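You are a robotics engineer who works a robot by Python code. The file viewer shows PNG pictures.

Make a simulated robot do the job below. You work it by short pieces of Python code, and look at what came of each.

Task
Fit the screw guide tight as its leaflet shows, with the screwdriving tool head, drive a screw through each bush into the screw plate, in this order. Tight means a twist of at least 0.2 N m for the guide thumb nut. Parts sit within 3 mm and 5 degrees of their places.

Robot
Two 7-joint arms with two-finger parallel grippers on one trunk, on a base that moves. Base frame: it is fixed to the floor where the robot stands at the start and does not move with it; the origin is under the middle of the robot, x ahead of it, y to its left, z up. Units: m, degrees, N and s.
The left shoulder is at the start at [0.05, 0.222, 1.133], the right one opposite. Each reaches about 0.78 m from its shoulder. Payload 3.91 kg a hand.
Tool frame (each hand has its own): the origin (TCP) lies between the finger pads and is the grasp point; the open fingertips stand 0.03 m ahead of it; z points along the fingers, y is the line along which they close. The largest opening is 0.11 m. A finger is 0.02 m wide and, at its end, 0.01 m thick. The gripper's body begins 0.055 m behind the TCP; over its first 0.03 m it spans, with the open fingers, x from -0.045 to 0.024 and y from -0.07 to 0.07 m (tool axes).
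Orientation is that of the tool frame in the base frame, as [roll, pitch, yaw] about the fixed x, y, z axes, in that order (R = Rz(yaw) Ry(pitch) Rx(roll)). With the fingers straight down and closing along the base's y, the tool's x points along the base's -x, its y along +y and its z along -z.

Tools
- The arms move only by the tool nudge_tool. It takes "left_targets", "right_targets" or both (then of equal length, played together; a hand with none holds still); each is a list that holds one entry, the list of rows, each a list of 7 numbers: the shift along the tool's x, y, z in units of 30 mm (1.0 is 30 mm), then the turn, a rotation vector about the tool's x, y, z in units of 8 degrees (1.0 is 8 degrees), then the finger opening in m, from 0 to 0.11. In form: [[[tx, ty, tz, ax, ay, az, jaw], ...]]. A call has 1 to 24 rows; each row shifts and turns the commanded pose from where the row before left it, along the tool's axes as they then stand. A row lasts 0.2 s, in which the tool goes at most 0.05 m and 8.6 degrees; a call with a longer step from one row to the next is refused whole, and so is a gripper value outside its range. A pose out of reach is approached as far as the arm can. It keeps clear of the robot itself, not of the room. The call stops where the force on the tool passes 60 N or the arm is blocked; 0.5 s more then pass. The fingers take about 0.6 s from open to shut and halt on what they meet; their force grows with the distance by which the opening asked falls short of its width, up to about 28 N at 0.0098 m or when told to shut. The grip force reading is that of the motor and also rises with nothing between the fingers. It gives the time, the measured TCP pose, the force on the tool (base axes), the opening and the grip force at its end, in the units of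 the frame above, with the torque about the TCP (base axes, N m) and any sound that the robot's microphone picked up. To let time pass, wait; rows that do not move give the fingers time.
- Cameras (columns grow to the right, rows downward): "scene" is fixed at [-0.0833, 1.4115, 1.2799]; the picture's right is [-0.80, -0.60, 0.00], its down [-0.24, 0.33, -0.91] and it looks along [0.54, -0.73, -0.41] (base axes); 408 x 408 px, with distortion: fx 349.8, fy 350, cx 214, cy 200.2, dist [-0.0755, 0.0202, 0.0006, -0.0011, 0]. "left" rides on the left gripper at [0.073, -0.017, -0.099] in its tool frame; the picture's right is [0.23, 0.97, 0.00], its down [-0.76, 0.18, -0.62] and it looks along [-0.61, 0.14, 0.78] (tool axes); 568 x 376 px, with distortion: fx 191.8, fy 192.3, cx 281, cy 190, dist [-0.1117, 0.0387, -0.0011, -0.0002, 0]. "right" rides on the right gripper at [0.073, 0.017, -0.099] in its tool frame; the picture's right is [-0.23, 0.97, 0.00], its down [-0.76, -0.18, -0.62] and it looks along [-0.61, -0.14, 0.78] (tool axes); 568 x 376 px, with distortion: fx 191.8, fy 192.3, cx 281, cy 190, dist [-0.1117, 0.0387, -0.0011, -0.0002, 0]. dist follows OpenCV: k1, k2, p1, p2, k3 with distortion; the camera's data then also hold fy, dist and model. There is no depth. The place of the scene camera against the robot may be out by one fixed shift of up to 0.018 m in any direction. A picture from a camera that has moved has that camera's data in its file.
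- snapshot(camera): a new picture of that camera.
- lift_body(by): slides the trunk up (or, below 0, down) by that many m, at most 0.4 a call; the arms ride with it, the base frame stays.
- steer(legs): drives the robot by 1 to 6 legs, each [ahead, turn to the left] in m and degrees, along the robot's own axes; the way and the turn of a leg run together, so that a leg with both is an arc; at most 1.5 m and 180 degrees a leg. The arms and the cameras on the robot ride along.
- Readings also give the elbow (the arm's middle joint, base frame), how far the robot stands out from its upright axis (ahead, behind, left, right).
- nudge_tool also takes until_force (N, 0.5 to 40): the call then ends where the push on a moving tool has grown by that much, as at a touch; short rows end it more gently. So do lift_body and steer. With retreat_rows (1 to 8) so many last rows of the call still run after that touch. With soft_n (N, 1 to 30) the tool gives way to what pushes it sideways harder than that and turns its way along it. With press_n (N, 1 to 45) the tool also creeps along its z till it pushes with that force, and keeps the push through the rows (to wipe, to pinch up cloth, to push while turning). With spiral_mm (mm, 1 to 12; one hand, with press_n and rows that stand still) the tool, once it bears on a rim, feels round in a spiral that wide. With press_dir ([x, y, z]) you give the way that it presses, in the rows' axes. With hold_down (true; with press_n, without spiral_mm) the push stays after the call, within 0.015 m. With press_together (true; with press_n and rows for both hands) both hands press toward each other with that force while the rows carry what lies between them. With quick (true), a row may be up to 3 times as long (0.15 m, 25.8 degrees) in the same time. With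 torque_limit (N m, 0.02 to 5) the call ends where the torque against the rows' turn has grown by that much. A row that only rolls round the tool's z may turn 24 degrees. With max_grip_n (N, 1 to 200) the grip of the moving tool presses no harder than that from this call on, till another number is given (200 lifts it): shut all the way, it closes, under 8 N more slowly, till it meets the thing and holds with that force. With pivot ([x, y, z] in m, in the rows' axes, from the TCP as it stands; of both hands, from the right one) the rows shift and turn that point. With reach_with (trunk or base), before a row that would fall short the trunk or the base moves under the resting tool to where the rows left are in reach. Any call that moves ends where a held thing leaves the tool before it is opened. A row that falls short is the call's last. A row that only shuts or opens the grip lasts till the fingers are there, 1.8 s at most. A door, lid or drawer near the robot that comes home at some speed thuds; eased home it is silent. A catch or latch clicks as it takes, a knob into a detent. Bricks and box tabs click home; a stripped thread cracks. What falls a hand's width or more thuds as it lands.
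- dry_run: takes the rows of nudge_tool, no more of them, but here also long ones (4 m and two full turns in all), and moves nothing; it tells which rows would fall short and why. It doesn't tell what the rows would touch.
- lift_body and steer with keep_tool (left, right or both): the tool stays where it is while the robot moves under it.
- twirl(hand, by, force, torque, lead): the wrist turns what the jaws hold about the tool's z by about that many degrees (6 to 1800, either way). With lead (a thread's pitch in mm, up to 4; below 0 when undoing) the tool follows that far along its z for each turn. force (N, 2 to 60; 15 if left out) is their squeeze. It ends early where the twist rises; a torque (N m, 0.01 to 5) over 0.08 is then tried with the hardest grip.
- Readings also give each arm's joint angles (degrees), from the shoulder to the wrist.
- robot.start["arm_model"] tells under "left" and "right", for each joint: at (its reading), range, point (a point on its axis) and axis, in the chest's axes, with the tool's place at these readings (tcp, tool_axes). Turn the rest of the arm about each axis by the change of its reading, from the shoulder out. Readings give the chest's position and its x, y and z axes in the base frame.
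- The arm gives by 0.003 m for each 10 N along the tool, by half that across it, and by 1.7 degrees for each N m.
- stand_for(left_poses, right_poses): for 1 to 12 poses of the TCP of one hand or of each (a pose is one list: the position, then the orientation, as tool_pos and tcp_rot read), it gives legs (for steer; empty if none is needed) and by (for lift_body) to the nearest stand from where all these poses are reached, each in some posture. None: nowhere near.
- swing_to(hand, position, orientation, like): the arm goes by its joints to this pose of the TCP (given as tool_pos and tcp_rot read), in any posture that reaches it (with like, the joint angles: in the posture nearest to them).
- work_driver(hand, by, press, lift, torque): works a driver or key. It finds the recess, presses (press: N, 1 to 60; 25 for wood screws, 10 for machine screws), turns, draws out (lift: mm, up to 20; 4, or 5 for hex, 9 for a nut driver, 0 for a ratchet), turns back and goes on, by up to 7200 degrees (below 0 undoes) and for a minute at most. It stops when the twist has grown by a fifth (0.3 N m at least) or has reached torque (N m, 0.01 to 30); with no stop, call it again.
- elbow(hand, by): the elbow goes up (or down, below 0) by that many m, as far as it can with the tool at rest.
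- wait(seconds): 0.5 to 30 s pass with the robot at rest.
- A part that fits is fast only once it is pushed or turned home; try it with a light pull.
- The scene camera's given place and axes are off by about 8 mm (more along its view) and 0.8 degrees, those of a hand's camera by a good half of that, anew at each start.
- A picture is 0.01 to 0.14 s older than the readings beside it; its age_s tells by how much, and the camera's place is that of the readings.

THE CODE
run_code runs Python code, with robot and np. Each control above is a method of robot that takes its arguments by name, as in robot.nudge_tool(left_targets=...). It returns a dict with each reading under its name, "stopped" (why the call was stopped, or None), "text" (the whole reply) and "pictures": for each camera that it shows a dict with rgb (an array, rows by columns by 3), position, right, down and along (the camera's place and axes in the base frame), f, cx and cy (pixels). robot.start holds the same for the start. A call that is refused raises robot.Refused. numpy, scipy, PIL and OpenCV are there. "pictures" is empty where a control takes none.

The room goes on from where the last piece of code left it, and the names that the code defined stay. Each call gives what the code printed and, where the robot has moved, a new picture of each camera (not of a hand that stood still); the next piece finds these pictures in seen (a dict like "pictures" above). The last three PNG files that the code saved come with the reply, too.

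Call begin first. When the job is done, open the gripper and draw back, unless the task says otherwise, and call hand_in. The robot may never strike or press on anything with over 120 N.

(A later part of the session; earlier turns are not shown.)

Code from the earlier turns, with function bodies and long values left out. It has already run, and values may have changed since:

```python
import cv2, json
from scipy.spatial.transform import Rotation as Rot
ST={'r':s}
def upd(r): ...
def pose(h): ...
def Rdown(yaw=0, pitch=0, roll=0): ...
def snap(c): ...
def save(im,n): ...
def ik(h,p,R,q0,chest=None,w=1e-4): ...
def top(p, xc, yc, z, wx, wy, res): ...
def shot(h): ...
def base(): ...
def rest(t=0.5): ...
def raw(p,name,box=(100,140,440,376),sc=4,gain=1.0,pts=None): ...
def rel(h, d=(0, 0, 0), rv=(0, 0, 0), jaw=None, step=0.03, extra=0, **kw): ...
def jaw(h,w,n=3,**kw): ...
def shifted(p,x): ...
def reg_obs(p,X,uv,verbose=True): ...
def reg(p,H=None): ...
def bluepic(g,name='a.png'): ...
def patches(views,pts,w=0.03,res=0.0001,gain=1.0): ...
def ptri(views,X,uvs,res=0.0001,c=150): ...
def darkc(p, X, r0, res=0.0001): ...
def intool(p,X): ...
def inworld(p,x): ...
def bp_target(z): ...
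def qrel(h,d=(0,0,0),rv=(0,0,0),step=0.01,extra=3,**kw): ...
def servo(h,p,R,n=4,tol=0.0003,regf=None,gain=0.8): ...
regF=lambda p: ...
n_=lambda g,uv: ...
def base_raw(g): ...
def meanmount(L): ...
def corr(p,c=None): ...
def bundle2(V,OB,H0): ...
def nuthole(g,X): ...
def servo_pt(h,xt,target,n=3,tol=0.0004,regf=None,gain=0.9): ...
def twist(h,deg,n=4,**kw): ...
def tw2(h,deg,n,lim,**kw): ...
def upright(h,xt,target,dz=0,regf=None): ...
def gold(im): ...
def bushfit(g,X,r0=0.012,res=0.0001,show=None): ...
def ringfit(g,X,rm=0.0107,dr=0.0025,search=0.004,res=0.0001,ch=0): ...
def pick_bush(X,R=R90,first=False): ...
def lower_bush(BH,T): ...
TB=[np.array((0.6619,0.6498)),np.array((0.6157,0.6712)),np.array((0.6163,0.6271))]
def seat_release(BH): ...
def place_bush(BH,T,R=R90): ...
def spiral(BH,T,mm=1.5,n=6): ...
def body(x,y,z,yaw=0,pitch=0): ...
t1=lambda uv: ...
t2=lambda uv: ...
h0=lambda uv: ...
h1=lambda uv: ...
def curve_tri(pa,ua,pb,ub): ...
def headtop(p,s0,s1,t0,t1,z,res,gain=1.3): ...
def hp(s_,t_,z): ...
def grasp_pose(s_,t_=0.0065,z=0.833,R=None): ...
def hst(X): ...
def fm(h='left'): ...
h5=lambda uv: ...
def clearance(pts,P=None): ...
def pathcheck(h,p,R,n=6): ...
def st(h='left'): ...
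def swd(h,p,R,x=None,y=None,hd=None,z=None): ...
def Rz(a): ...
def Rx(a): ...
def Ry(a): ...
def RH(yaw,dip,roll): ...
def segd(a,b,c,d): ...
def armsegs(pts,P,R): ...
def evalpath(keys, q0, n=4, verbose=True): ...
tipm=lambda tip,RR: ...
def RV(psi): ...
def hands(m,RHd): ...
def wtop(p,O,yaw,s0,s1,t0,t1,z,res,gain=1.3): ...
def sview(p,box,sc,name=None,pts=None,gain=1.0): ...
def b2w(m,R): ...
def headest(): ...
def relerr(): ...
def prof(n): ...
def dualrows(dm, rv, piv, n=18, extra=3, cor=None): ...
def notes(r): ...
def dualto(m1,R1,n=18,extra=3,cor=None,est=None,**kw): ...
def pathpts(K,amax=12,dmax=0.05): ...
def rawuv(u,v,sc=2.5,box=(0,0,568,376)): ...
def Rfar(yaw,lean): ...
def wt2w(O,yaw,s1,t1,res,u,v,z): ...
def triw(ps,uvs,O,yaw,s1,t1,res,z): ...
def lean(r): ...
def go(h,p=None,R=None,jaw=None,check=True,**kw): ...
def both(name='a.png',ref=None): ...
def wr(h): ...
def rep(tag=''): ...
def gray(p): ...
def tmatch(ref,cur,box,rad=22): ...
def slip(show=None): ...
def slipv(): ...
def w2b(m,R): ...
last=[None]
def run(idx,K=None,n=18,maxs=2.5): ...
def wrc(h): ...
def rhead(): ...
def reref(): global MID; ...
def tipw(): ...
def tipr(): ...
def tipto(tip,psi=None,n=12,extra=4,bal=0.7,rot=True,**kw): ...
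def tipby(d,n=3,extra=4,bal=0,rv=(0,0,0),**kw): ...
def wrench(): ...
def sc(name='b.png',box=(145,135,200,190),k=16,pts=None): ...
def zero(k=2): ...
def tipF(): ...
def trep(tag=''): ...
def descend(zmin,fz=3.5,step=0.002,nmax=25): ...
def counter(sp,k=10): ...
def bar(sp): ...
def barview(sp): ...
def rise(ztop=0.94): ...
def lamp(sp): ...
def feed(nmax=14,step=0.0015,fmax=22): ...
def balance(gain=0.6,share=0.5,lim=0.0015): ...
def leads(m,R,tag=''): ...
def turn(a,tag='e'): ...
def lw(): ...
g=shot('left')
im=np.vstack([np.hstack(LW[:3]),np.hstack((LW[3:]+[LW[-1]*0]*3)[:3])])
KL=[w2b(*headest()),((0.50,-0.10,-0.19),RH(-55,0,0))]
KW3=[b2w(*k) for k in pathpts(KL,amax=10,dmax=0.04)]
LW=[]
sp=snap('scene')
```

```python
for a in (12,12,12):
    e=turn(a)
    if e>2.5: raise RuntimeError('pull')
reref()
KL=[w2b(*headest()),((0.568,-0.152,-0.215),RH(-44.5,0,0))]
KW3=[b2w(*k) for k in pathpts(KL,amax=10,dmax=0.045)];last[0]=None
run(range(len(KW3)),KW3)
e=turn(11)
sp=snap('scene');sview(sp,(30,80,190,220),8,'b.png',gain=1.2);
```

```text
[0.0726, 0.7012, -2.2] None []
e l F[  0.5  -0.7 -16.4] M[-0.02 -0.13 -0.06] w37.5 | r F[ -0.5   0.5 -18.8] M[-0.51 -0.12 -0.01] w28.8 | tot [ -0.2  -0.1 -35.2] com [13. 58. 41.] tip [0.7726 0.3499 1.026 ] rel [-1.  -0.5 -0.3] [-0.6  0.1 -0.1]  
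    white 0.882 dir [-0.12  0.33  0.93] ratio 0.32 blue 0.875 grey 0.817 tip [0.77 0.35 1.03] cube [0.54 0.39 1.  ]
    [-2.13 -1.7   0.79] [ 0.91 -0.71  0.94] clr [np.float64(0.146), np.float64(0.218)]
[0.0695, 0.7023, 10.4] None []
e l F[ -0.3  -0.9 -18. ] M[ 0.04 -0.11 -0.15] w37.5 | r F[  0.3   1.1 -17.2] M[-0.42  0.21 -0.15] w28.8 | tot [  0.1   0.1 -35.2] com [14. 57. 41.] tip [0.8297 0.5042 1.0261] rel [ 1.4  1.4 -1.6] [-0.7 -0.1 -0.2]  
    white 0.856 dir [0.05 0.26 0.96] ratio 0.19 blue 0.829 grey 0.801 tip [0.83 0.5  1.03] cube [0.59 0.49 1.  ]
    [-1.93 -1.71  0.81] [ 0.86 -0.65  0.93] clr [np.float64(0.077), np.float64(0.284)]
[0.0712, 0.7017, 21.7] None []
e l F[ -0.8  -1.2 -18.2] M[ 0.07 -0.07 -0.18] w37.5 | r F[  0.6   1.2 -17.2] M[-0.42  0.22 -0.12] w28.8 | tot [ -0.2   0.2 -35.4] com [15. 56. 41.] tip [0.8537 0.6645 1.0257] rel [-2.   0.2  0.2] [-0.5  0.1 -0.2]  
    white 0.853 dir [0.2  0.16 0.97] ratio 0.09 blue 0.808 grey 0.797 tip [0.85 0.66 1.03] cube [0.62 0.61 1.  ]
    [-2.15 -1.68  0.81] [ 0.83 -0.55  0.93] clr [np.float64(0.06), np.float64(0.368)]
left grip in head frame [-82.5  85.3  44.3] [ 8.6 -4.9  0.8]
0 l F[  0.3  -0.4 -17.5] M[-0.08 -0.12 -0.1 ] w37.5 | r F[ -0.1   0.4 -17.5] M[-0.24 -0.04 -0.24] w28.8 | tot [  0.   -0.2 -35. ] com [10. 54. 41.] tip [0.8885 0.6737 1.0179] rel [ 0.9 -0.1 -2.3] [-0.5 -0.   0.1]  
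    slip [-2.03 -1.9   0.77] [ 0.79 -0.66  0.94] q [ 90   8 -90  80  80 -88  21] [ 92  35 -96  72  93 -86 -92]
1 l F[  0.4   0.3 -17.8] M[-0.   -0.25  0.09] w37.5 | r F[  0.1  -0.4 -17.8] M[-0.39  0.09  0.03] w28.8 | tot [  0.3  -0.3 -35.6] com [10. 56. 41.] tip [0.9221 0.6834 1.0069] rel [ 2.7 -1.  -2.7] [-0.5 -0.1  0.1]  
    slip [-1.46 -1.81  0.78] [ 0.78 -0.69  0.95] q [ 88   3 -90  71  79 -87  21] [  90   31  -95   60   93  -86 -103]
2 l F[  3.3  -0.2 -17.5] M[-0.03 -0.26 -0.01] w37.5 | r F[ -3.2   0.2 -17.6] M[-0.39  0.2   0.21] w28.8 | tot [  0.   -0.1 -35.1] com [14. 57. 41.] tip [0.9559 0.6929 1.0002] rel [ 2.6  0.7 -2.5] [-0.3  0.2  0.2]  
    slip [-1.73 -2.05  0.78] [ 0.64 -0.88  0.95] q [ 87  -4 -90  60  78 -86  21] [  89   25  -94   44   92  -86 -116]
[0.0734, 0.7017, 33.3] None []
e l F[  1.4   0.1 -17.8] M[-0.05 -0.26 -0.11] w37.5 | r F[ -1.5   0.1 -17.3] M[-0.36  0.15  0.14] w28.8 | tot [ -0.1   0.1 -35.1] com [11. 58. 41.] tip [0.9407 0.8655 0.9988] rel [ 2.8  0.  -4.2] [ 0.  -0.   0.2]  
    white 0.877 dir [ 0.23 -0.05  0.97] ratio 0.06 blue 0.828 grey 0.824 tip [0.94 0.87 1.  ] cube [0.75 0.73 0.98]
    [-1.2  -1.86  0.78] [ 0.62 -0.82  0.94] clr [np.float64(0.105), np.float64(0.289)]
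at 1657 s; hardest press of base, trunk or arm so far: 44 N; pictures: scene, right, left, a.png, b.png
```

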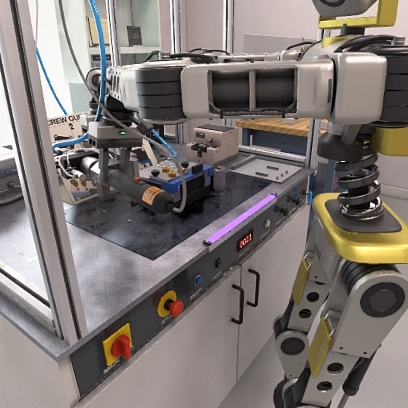

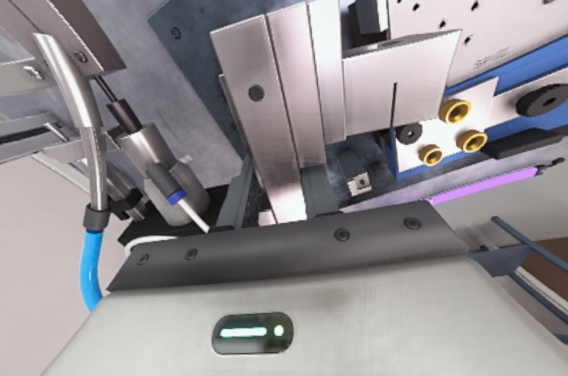

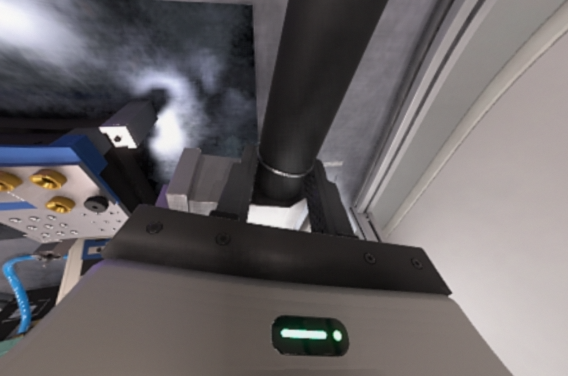

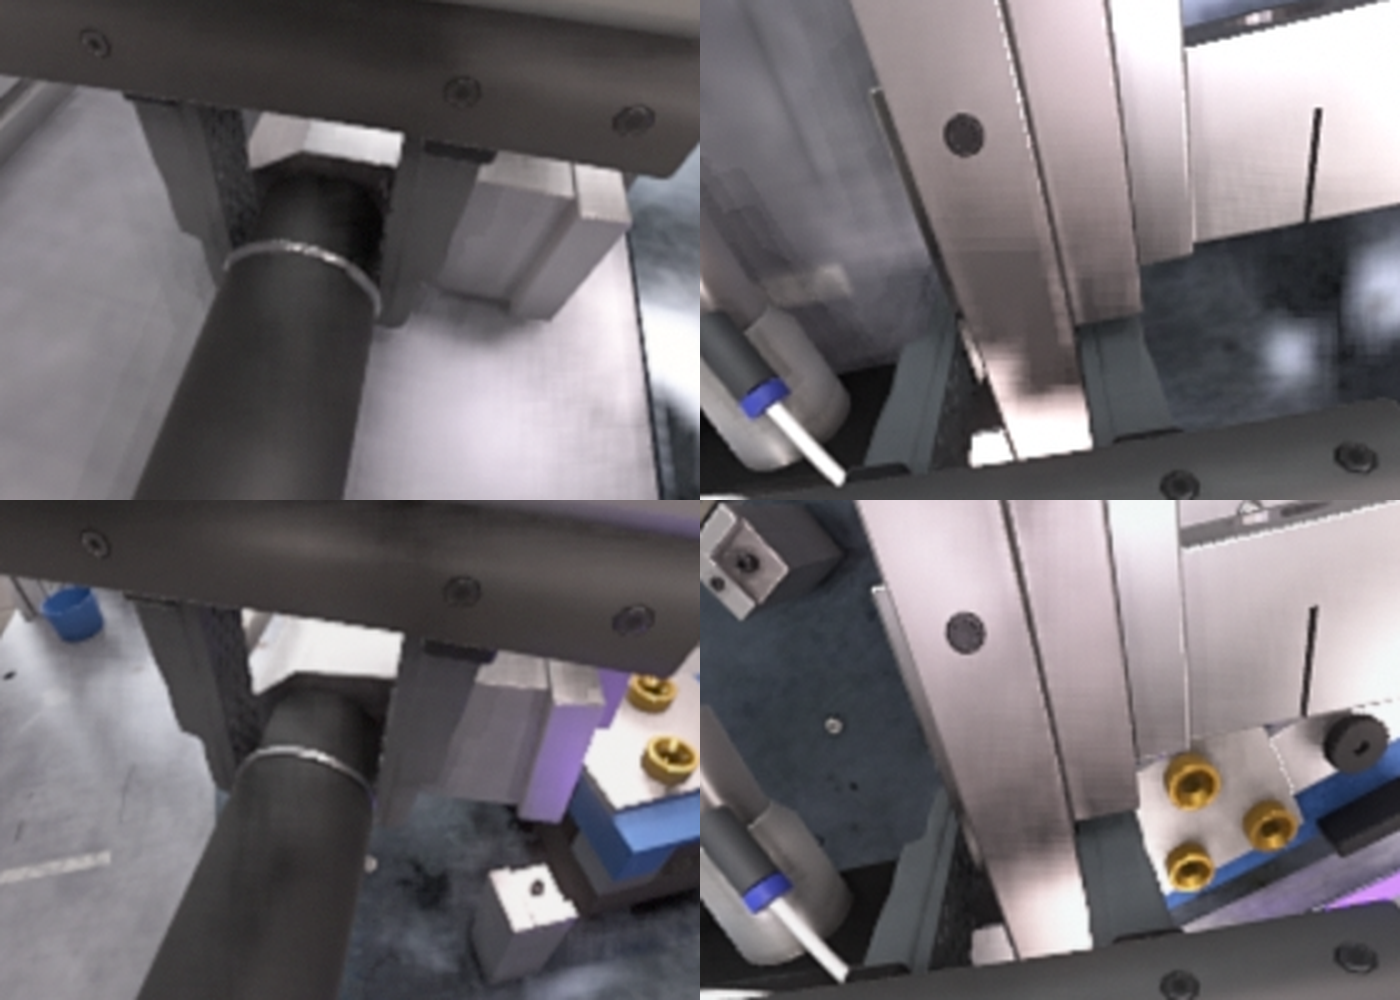

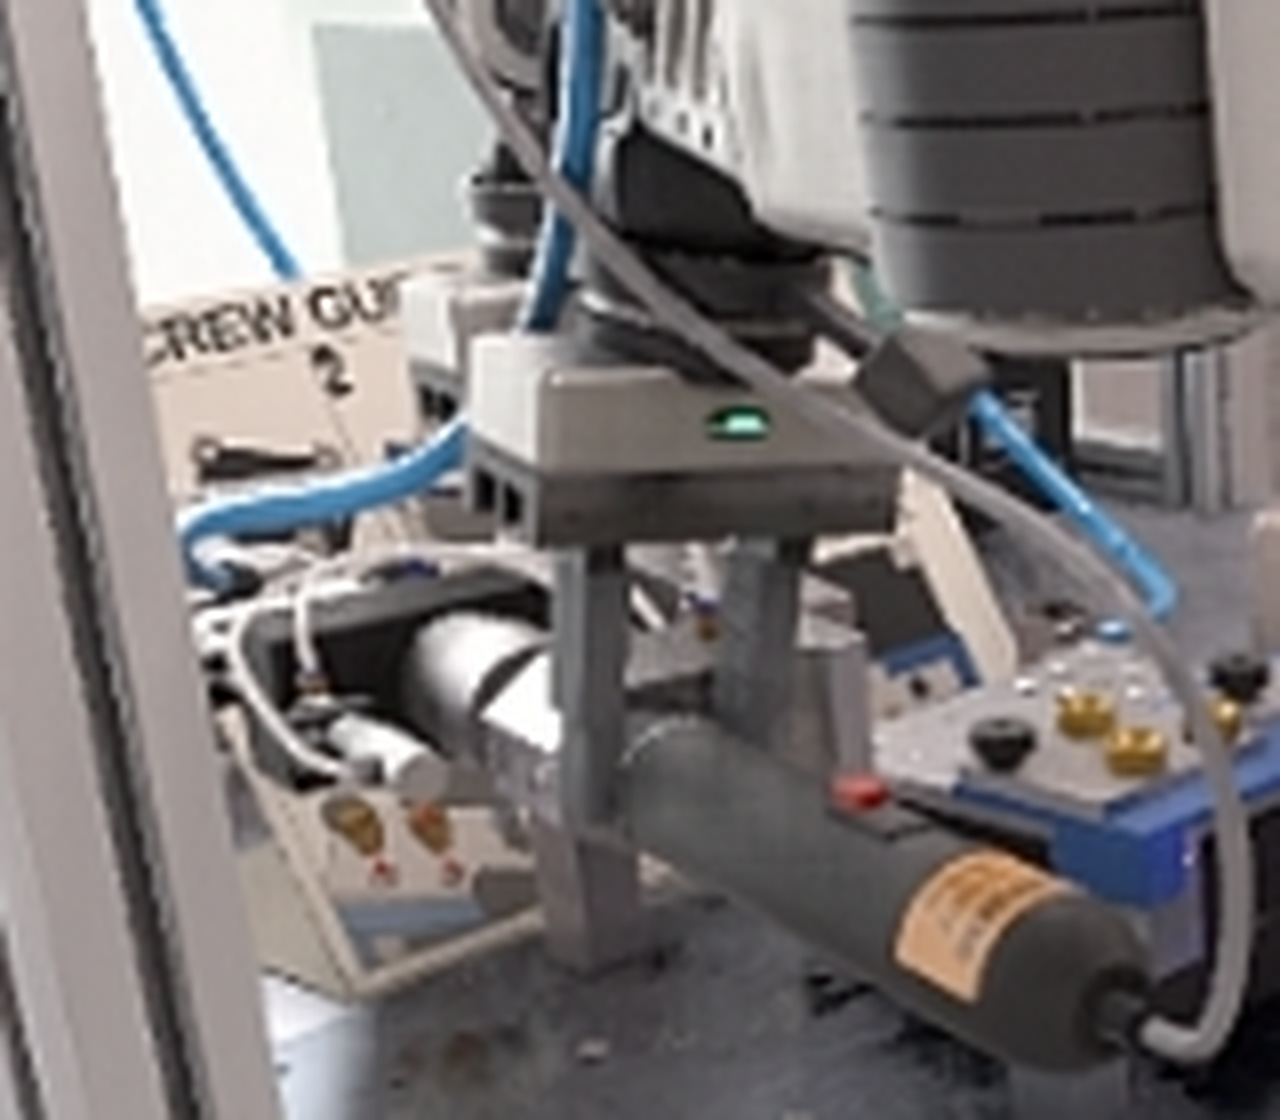

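```python
e=turn(11.6)
for i in range(5):
    if e>3: print('PULL');break
    r=upd(robot.lift_body(by=-0.03));r=upd(robot.wait(seconds=0.6));rep(i);leads(*headest(),'   ');e=np.linalg.norm(wr('left')[0]+wr('right')[0]-[0,0,-35])
print(*slipv()[:2],ST['r']['chest position']);st();st('right')
sp=snap('scene');sview(sp,(0,60,210,320),5,'b.png',gain=1.2);
```

```text
[0.073, 0.7103, 44.9] None []
e l F[ -1.3  -0.2 -17.9] M[ 0.   -0.12 -0.19] w37.5 | r F[  1.8  -0.2 -17.4] M[-0.34  0.2   0.05] w28.8 | tot [  0.4  -0.4 -35.3] com [15. 56. 41.] tip [0.8914 1.035  0.9992] rel [ 3.1 -2.  -0.9] [-0.4 -0.3  0.1]  
    white 0.909 dir [ 0.29 -0.2   0.94] ratio 0.03 blue 0.855 grey 0.827 tip [0.89 1.04 1.  ] cube [0.73 0.86 0.98]
    [-1.15 -2.12  0.81] [ 0.57 -0.92  0.94] clr [np.float64(0.081), np.float64(0.189)]
Traceback (most recent call last):
  File "code176", line 4, in <module>
    r=upd(robot.lift_body(by=-0.03));r=upd(robot.wait(seconds=0.6));rep(i);leads(*headest(),'   ');e=np.linalg.norm(wr('left')[0]+wr('right')[0]-[0,0,-35])
                                                                    ~~~^^^
  File "code140", line 10, in rep
    m,R=headest();r=ST['r'];s=tag+' '
                              ~~~^~~~
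TypeError: unsupported operand type(s) for +: 'int' and 'str'
at 1663 s; hardest press of base, trunk or arm so far: 44 N; pictures: scene, right, left
```

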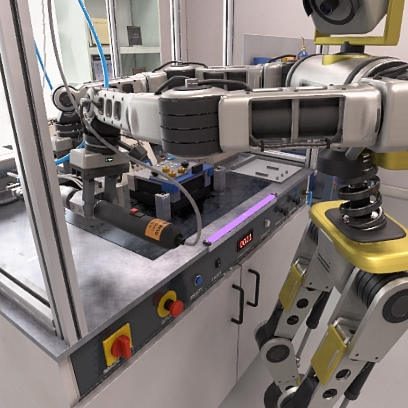

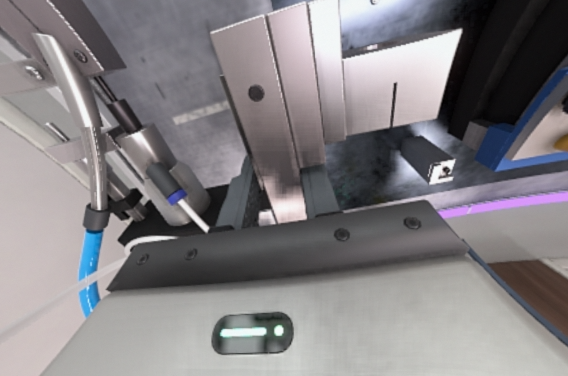

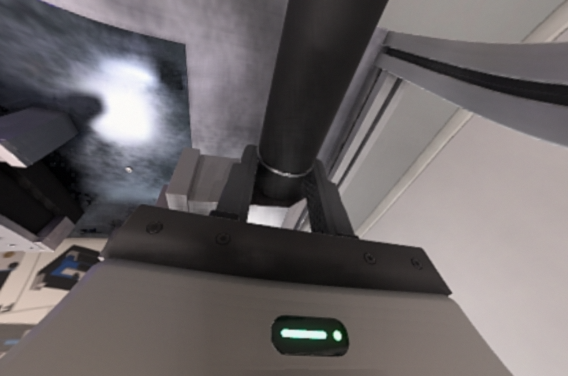

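```python
rep('0');e=np.linalg.norm(wr('left')[0]+wr('right')[0]-[0,0,-35])
for i in range(4):
    if e>3: print('PULL');break
    r=upd(robot.lift_body(by=-0.03));r=upd(robot.wait(seconds=0.6));rep(str(i));leads(*headest(),'   ');e=np.linalg.norm(wr('left')[0]+wr('right')[0]-[0,0,-35])
print(*slipv()[:2],ST['r']['chest position']);st();st('right')
sp=snap('scene');sview(sp,(0,60,210,320),5,'b.png',gain=1.2);
```

```text
0 l F[ -0.8  -0.1 -18.2] M[-0.03 -0.13 -0.07] w37.5 | r F[  0.3   0.4 -17. ] M[-0.35  0.21  0.06] w28.8 | tot [ -0.6   0.2 -35.2] com [13. 57. 41.] tip [0.8903 1.0361 0.9683] rel [ 0.7 -0.7 -4. ] [-0.4 -0.1  0.1]  
0 l F[ -1.6  -0.4 -17.4] M[-0.04 -0.13 -0.23] w37.5 | r F[  1.6   0.3 -17.7] M[-0.35  0.18 -0.02] w28.8 | tot [ -0.1  -0.2 -35.1] com [16. 56. 41.] tip [0.8903 1.0345 0.9384] rel [ 1.1  0.4 -1.1] [-0.3 -0.2 -0. ]  
    white 0.967 dir [ 0.27 -0.19  0.94] ratio 0.04 blue 0.914 grey 0.888 tip [0.89 1.03 0.94] cube [0.73 0.86 0.92]
1 l F[ -1.4  -0.5 -18.1] M[-0.05 -0.13 -0.21] w37.5 | r F[  1.4   0.4 -16.5] M[-0.34  0.23 -0.06] w28.8 | tot [ -0.1  -0.2 -34.6] com [12. 58. 41.] tip [0.8903 1.0346 0.908 ] rel [ 3.   0.6 -3.3] [-0.3 -0.1 -0. ]  
    white 0.996 dir [ 0.26 -0.19  0.95] ratio 0.04 blue 0.943 grey 0.918 tip [0.89 1.03 0.91] cube [0.73 0.86 0.89]
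2 l F[ -1.3  -0.1 -17.6] M[-0.03 -0.14 -0.17] w37.5 | r F[  1.1   0.7 -17.3] M[-0.36  0.2  -0.04] w28.8 | tot [ -0.3   0.4 -34.8] com [15. 57. 41.] tip [0.8897 1.034  0.8783] rel [ 2.7  2.  -1.6] [-0.3 -0.1 -0. ]  
    white 1.024 dir [ 0.26 -0.18  0.95] ratio 0.05 blue 0.972 grey 0.947 tip [0.89 1.03 0.88] cube [0.73 0.86 0.86]
3 l F[ -0.1  -0.2 -17.3] M[-0.06 -0.07 -0.16] w37.5 | r F[  0.6   0.6 -17.4] M[-0.39  0.18 -0.04] w28.8 | tot [  0.4   0.3 -34.7] com [18. 58. 41.] tip [0.8904 1.0348 0.8479] rel [ 1.8  1.6 -3.3] [-0.4 -0.1 -0. ]  
    white 1.053 dir [ 0.25 -0.18  0.95] ratio 0.05 blue 1.002 grey 0.977 tip [0.89 1.03 0.85] cube [0.73 0.86 0.83]
[-0.07 -2.09  0.84] [ 0.67 -0.98  0.95] [0.075, 0.7061, 1.0823]
l [0.4856 1.0307 0.8716] [171.5, 5.0, -179.8] F [ -0.2  -0.2 -17.3] M [-0.06, -0.07, -0.16] w 0.0375 elb [0.19 1.08 1.07] clr 0.080
r [0.6807 0.9515 0.8607] [179.6, 0.0, -0.1] F [  0.6   0.5 -17.4] M [-0.39, 0.18, -0.04] w 0.0288 elb [0.54 0.7  1.07] clr 0.189
at 1671 s; hardest press of base, trunk or arm so far: 44 N; pictures: scene, right, left, b.png
```

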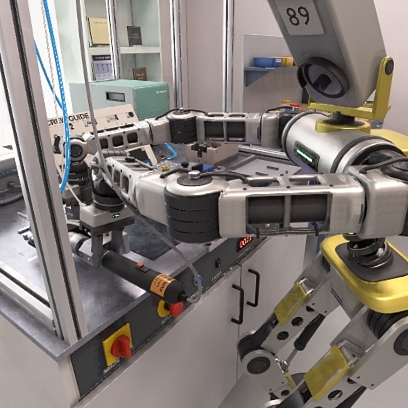

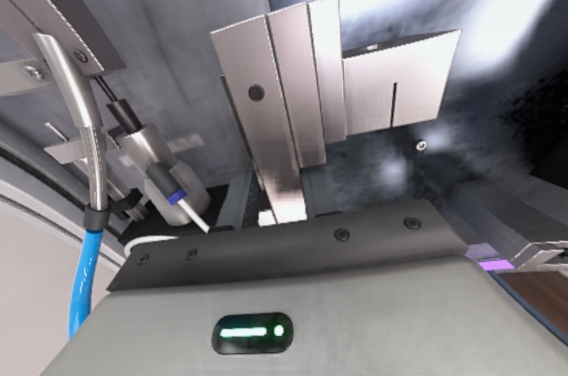

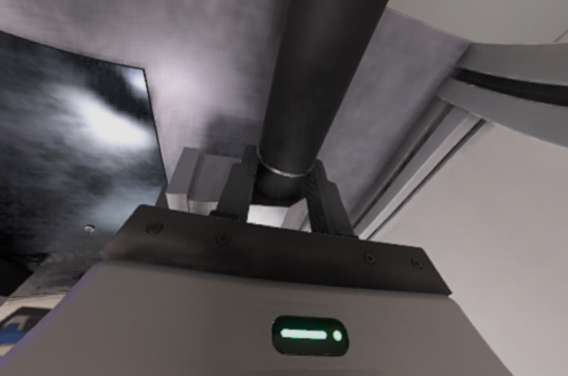

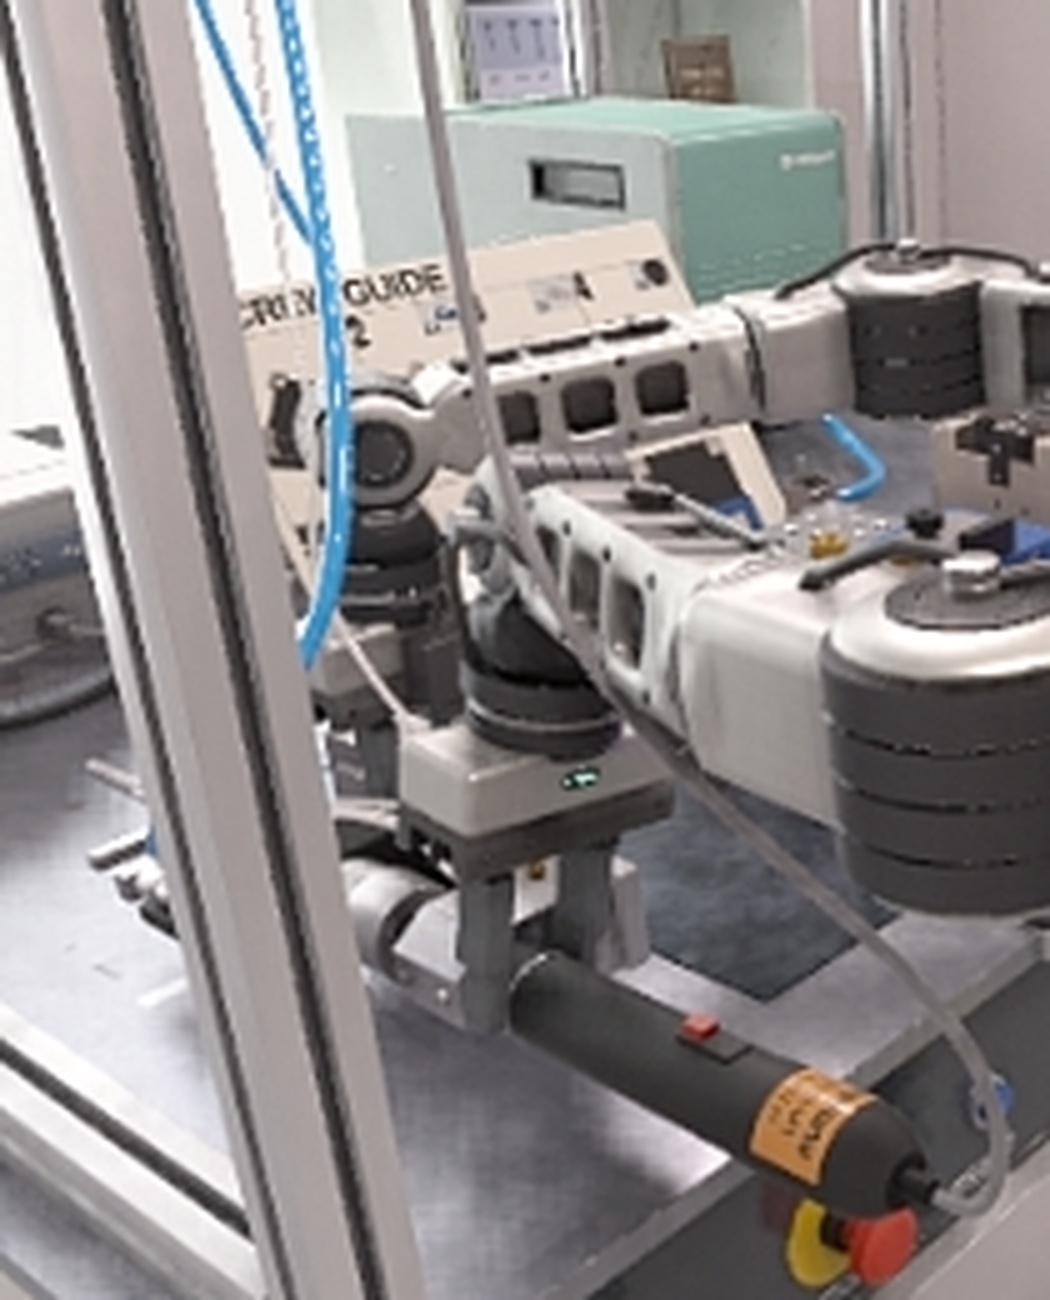

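```python
turn(2.5)
m,R=headest();pr=pose('right')[0];yaw=Rot.from_matrix(R).as_euler('ZYX',degrees=True);print(yaw)
r=upd(robot.nudge_tool(**dualrows([0,0.003,-0.012],np.radians([0,0,6-yaw[0]]),pr,n=12,extra=4,cor=balance(0.7))));rep('y')
for i in range(14):
    Fl,Fr=wr('left')[0][2],wr('right')[0][2]
    if Fl>-2.5 and Fr>-2.5: break
    dl=-0.002 if Fl<-6 else (-0.001 if Fl<-2.5 else 0);dr=-0.002 if Fr<-6 else (-0.001 if Fr<-2.5 else 0)
    r=upd(robot.nudge_tool(**dualrows([0,0,0],[0,0,0],pr,n=3,extra=3,cor={'left':(np.array([0,0,dl]),np.zeros(3)),'right':(np.array([0,0,dr]),np.zeros(3))})));rep(str(i))
st();st('right');print(Rot.from_matrix(rhead()[1]).as_euler('ZYX',degrees=True))
```

```text
[0.0707, 0.7036, 47.2] None []
e l F[ -1.4  -1.  -17.3] M[-0.02 -0.04 -0.25] w37.5 | r F[  1.4   0.8 -16.9] M[-0.4   0.17 -0.13] w28.8 | tot [ -0.1  -0.2 -34.2] com [17. 58. 41.] tip [0.874  1.0693 0.8481] rel [ 1.5  0.1 -3.3] [-0.3 -0.3 -0.2]  
    white 1.061 dir [ 0.25 -0.21  0.94] ratio 0.05 blue 1.009 grey 0.978 tip [0.87 1.07 0.85] cube [0.72 0.89 0.83]
    [-1.74 -2.87  0.85] [ 0.67 -1.08  0.96] clr [np.float64(0.059), np.float64(0.174)]
[ 2.0084  0.2501 -0.1522]
y l F[ -0.    0.7 -16.2] M[-0.07  0.02 -0.24] w37.5 | r F[  1.9  -0.3 -17.1] M[-0.32  0.45 -0.09] w28.8 | tot [  1.6   0.4 -33.3] com [31. 57. 42.] tip [0.8665 1.0858 0.8342] rel [ 3.1 -1.  -3.3] [-0.4  0.4 -0. ]  
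0 l F[ -1.    1.6 -15. ] M[-0.12  0.02 -0.23] w37.5 | r F[  3.   -0.4 -18. ] M[-0.36  0.41 -0.04] w28.8 | tot [  1.6   1.2 -33. ] com [35. 57. 42.] tip [0.8674 1.0862 0.833 ] rel [ 1.7  0.1 -4.1] [-0.5  0.4  0.1]  
1 l F[ -0.9   0.9 -14.6] M[-0.12  0.03 -0.29] w37.5 | r F[  3.3  -0.6 -18.1] M[-0.36  0.44 -0.14] w28.8 | tot [  2.1   0.5 -32.8] com [38. 57. 43.] tip [0.8679 1.0845 0.8303] rel [ 2.2  1.8 -5.8] [-0.4  0.3 -0. ]  
2 l F[ -1.3   1.  -14.6] M[-0.07  0.06 -0.36] w37.5 | r F[  3.4  -0.  -17.7] M[-0.37  0.44 -0.14] w28.8 | tot [  1.7   1.  -32.3] com [38. 56. 43.] tip [0.8674 1.0854 0.8293] rel [ 4.1 -0.1 -4.3] [-0.4  0.3  0.1]  
3 l F[  0.2   1.5 -14.1] M[-0.13 -0.07 -0.31] w37.5 | r F[  2.8   0.1 -16.7] M[-0.38  0.4  -0.09] w28.8 | tot [  2.7   1.7 -30.8] com [32. 60. 43.] tip [0.8675 1.0852 0.8291] rel [ 3.8  1.2 -3.7] [-0.5  0.4 -0. ]  
4 l F[  1.4   1.  -11.9] M[-0.13 -0.26 -0.29] w37.5 | r F[ -0.8   0.3 -12.7] M[-0.39  0.18 -0.17] w28.8 | tot [  0.5   1.2 -24.6] com [14. 66. 42.] tip [0.8668 1.0853 0.8291] rel [ 2.8 -0.2 -5.6] [-0.4  0.5 -0.1]  
5 l F[ 2.5  1.7 -9.9] M[-0.07 -0.2  -0.28] w37.5 | r F[-1.8  0.9 -9.8] M[-0.28  0.08 -0.15] w28.8 | tot [  0.6   2.6 -19.7] com [ 5. 65. 43.] tip [0.8669 1.0857 0.8299] rel [ 2.  -0.4 -5.7] [-0.4  0.2 -0.1]  
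6 l F[ 2.6  1.8 -8.6] M[ 0.04 -0.25 -0.28] w37.5 | r F[-1.5 -2.  -5.6] M[-0.23 -0.02 -0.11] w28.8 | tot [  1.3  -0.1 -14.3] com [-22.  74.  37.] tip [0.8668 1.0856 0.8299] rel [ 5.5 -1.1 -5.2] [-0.2  0.1 -0.1]  ['the left forearm leant on something, up to 4 N']
7 l F[ 1.2  3.6 -5.4] M[-0.04 -0.12 -0.33] w37.5 | r F[-0.5 -2.1 -6.2] M[-0.04 -0.09 -0.14] w28.8 | tot [  0.5   1.6 -11.5] com [-7. 57. 41.] tip [0.8678 1.085  0.829 ] rel [ 3.8  0.6 -4.4] [-0.3 -0.3 -0.2]  ['the left forearm leant on something, up to 5 N']
8 l F[ 4.   2.6 -4.2] M[ 0.06 -0.01 -0.27] w37.5 | r F[-1.5 -3.4 -1.8] M[-0.15 -0.11 -0.15] w28.8 | tot [ 2.6 -0.5 -6. ] com [ -8. 148.  19.] tip [0.8678 1.085  0.829 ] rel [ 3.8  0.6 -4.4] [-0.3 -0.3 -0.2]  ['the left forearm leant on something, up to 5 N']
9 l F[ 3.3  2.2 -2.6] M[-0.   -0.02 -0.28] w37.5 | r F[-1.6 -3.3 -2.3] M[-0.17 -0.09 -0.14] w28.8 | tot [ 1.9 -1.  -4.9] com [ 42. 155.  24.] tip [0.8678 1.085  0.829 ] rel [ 3.8  0.6 -4.4] [-0.3 -0.3 -0.2]  ['the left forearm leant on something, up to 4 N']
10 l F[ 3.4  2.5 -2.8] M[ 0.02 -0.   -0.25] w37.5 | r F[-1.4 -3.2 -2.4] M[-0.19 -0.04 -0.1 ] w28.8 | tot [ 2.  -0.4 -5.2] com [ 27. 149.  33.] tip [0.8678 1.085  0.829 ] rel [ 3.8  0.6 -4.4] [-0.3 -0.3 -0.2]  ['the left forearm leant on something, up to 4 N']
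11 l F[1.4 4.1 1.7] M[-0.05 -0.01 -0.32] w37.5 | r F[-0.6 -2.8 -3. ] M[-0.14 -0.01 -0.14] w28.8 | tot [ 0.7  1.4 -1.3] com [-236.  317.  153.] tip [0.8678 1.085  0.829 ] rel [ 3.8  0.6 -4.4] [-0.3 -0.3 -0.2]  ['the left forearm leant on something, up to 4 N']
12 l F[3.  4.5 0.6] M[-0.04 -0.03 -0.34] w37.5 | r F[-3.4 -5.6  1.4] M[-0.14  0.02 -0.13] w28.8 | tot [-0.3 -1.2  2. ] com [ 387. -186.  -12.] tip [0.8678 1.085  0.8291] rel [ 3.8  0.6 -4.4] [-0.3 -0.1 -0.2]  ['the left forearm leant on something, up to 4 N']
l [0.4646 1.0376 0.8504] [171.1, 5.4, -173.6] F [2.5 4.8 0.6] M [-0.04, -0.03, -0.34] w 0.0375 elb [0.17 1.08 1.05] clr 0.067
r [0.6692 0.9792 0.8392] [-179.9, -0.4, 6.0] F [-2.8 -5.9  1.4] M [-0.14, 0.01, -0.13] w 0.0288 elb [0.54 0.72 1.06] clr 0.173
[ 5.8002 -0.2996  0.101 ]
at 1693 s; hardest press of base, trunk or arm so far: 44 N; pictures: scene, right, left
```

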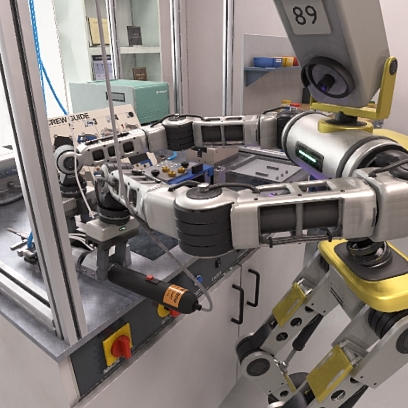

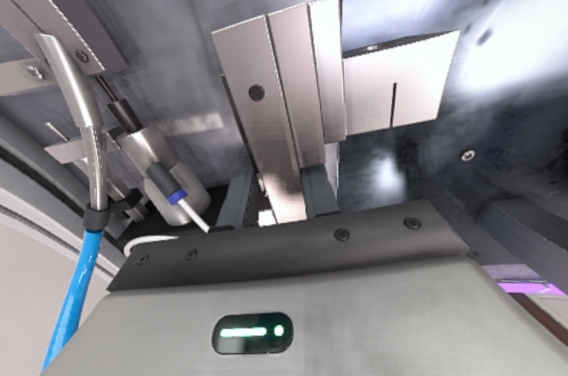

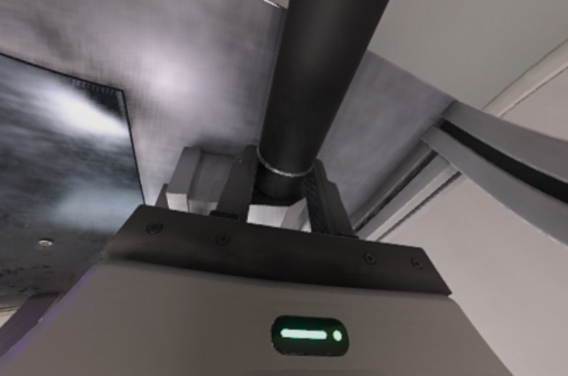

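```python
jaw('right',0.045,n=4);jaw('left',0.06,n=4)
r=upd(robot.nudge_tool(**dualrows([0,0,0.065],[0,0,0],pose('right')[0],n=12,extra=2),until_force=6));print(r['stopped'],notes(r));st();st('right')
gl=shot('left');gr=shot('right')
pl=pose('left')[0]
save(wtop(gl,(0.468,1.04),6,-0.13,0.06,-0.09,0.05,0.825,0.00025),'a.png')
```

```text
right t 1696.5 pos [0.6673, 0.9772, 0.8369] rot [179.8, -0.1, 6.4] F [-0.4, -0.5, 0.0] M [-0.02, 0.02, 0.02] w 0.0449 gf 0.0 stop: None
    right joints allow a turn about the tool's z of: [290.0, -50.0] | the left forearm leant on something, up to 4 N | hardest press of base, trunk or arm so far: 44 N | stops so far: 4
left t 1699.3 pos [0.4676, 1.0391, 0.8485] rot [171.2, 5.1, -173.7] F [0.5, 0.1, 1.3] M [-0.02, 0.01, 0.02] w 0.0597 gf 0.0 stop: None
    left joints allow a turn about the tool's z of: [190.0, -150.0] | hardest press of base, trunk or arm so far: 44 N | stops so far: 4
None []
l [0.4646 1.0387 0.9059] [171.2, 5.1, -173.7] F [-0.3 -0.3  0.5] M [-0.04, 0.03, 0.03] w 0.0597 elb [0.17 1.08 1.08] clr 0.068
r [0.6687 0.9805 0.8952] [179.8, -0.1, 6.4] F [ 0.2 -0.1 -0.3] M [-0.01, 0.0, -0.03] w 0.0449 elb [0.54 0.72 1.09] clr 0.171
at 1703 s; hardest press of base, trunk or arm so far: 44 N; pictures: scene, right, left, a.png
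```

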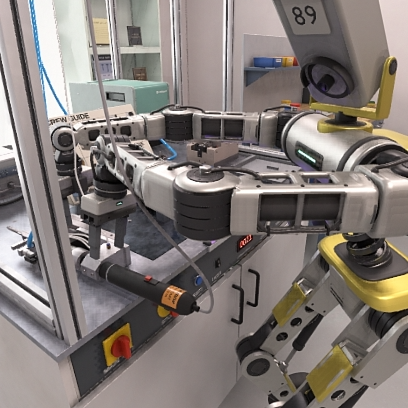

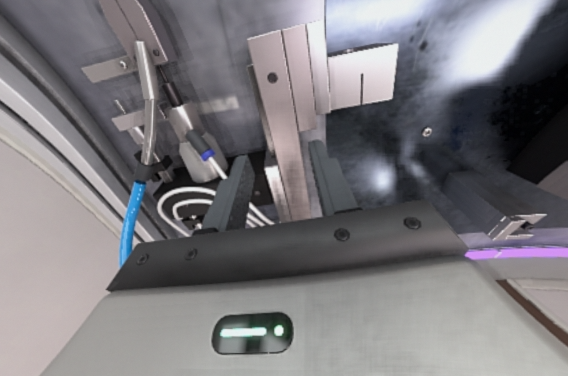

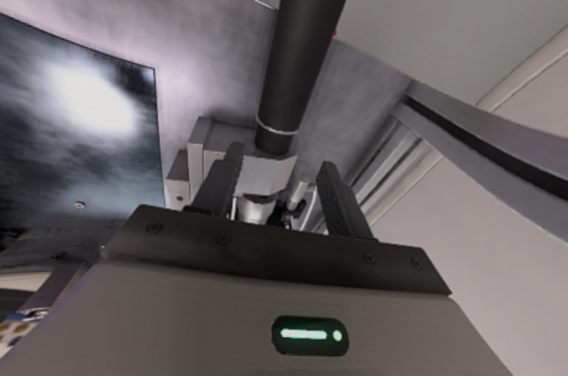

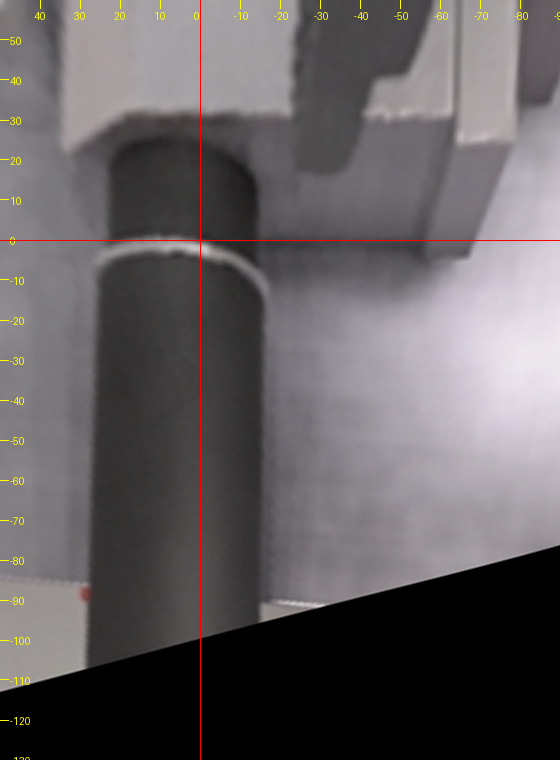

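```python
r=upd(robot.lift_body(by=0.11));print(notes(r))
go('left',(0.41,0.99,1.02),Rdown(3),step=0.02,quiet=True);st()
r=upd(robot.steer(legs=[[0,-30]]));print(base(),r['stopped'],notes(r));st();st('right')
BV=[]
def camover(h,X,R):
    p=shot(h);off=p['tR'].T@(p['position']-p['tp']);return np.array(X)-R@off
Rv=Rfar(-20,20)
for (x,y) in (TB[1],TB[0],TB[2]):
    p=camover('right',(x,y,1.09),Rv);print(p.round(3),round(swd('right',p,Rv),3),ik('right',p,Rv,ST['r']['right_joint angles'])[0].round())
```

```text
[]
l [0.4105 0.9898 1.0221] [-179.8, 0.2, -176.7] F [-0.5  0.  -0.7] M [-0.01, -0.02, -0.01] w 0.0597 elb [0.15 1.11 1.18] clr 0.094
[0.0673, 0.7036, 17.9] None ['the left forearm leant on something, up to 8 N']
l [0.506  0.7879 1.0225] [-179.6, 0.0, 153.8] F [ 0.4 -0.7  0.3] M [0.0, 0.0, 0.0] w 0.0597 elb [0.33 1.02 1.18] clr 0.095
r [0.7286 0.6524 1.0054] [179.8, -0.1, -22.9] F [ 0.4 -0.2  0.1] M [0.05, -0.03, -0.02] w 0.0449 elb [0.49 0.5  1.2 ] clr 0.407
[0.591 0.699 0.971] 0.409 [ 90.  35. -97. 100.  69. -88. -75.]
[0.637 0.677 0.971] 0.439 [ 91.  37. -98.  92.  70. -84. -84.]
[0.592 0.655 0.971] 0.388 [ 90.  43. -97. 106.  68. -87. -78.]
at 1710 s; hardest press of base, trunk or arm so far: 44 N; pictures: scene, right, left
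```

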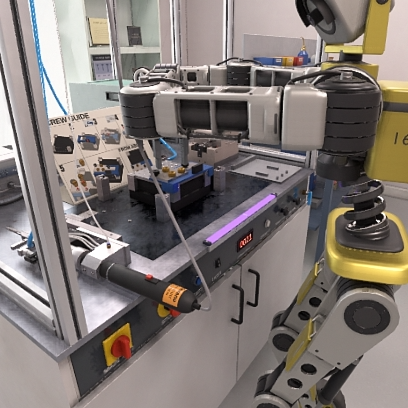

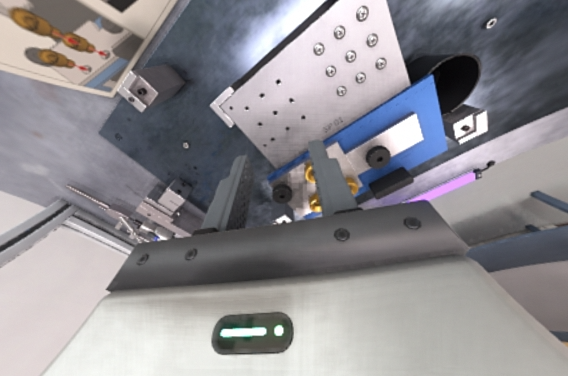

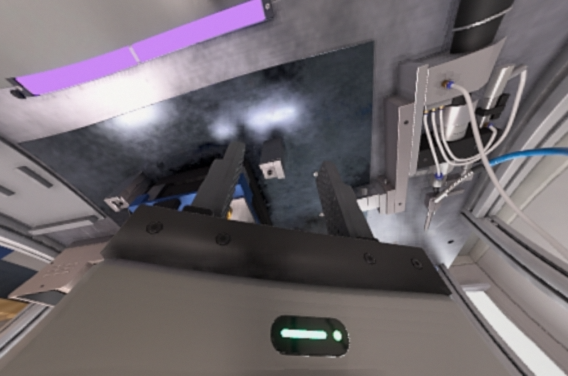

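```python
r=upd(robot.steer(legs=[[-0.11,0]]));print(base(),r['stopped'],notes(r));st()
go('left',(0.27,0.83,1.02),Rdown(-10),step=0.025,quiet=True);st()
r=upd(robot.wait(seconds=0.6));print(notes(r))
tiles=[]
for (x,y) in (TB[0],TB[2],TB[1]):
    p=camover('right',(x,y,1.085),Rv)
    go('right',p+[0,0,0.01],Rv,step=0.02,quiet=True,jaw=0.10,until_force=6);go('right',p,Rv,step=0.01,quiet=True,until_force=5);st('right')
    g=shot('right');BV.append(g);tiles.append((255*(top(g,x,y,0.892,0.036,0.036,0.00006)/255.)**0.7).astype('u1'))
save(np.hstack(tiles),'a.png')
save(top(BV[-1],0.68,0.63,0.90,0.22,0.24,0.0002),'b.png')
```

```text
[-0.03, 0.6695, 18.0] None ['the left forearm leant on something, up to 5 N']
l [0.4044 0.7545 1.0222] [-179.6, 0.0, 153.8] F [ 0.7 -0.3  0.2] M [0.02, 0.0, -0.02] w 0.0597 elb [0.24 0.99 1.18] clr 0.173
l [0.2708 0.83   1.0206] [180.0, 0.4, 170.0] F [-0.2 -0.2  0.7] M [0.0, 0.02, -0.01] w 0.0597 elb [0.17 1.1  1.17] clr 0.161
[]
r [0.6367 0.679  0.9656] [179.9, -20.3, -20.1] F [-0.5 -0.1  0.1] M [0.01, 0.01, 0.02] w 0.0996 elb [0.38 0.49 1.18] clr 0.398
r [0.5916 0.6541 0.9652] [179.7, -19.6, -20.0] F [0.2 0.1 0.3] M [0.01, -0.02, 0.02] w 0.0996 elb [0.38 0.44 1.19] clr 0.344
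r [0.5888 0.698  0.9656] [-179.8, -19.9, -19.6] F [-0.8 -0.2 -0.1] M [0.01, 0.0, -0.01] w 0.0996 elb [0.39 0.47 1.19] clr 0.381
at 1725 s; hardest press of base, trunk or arm so far: 44 N; pictures: scene, right, left, a.png, b.png
```

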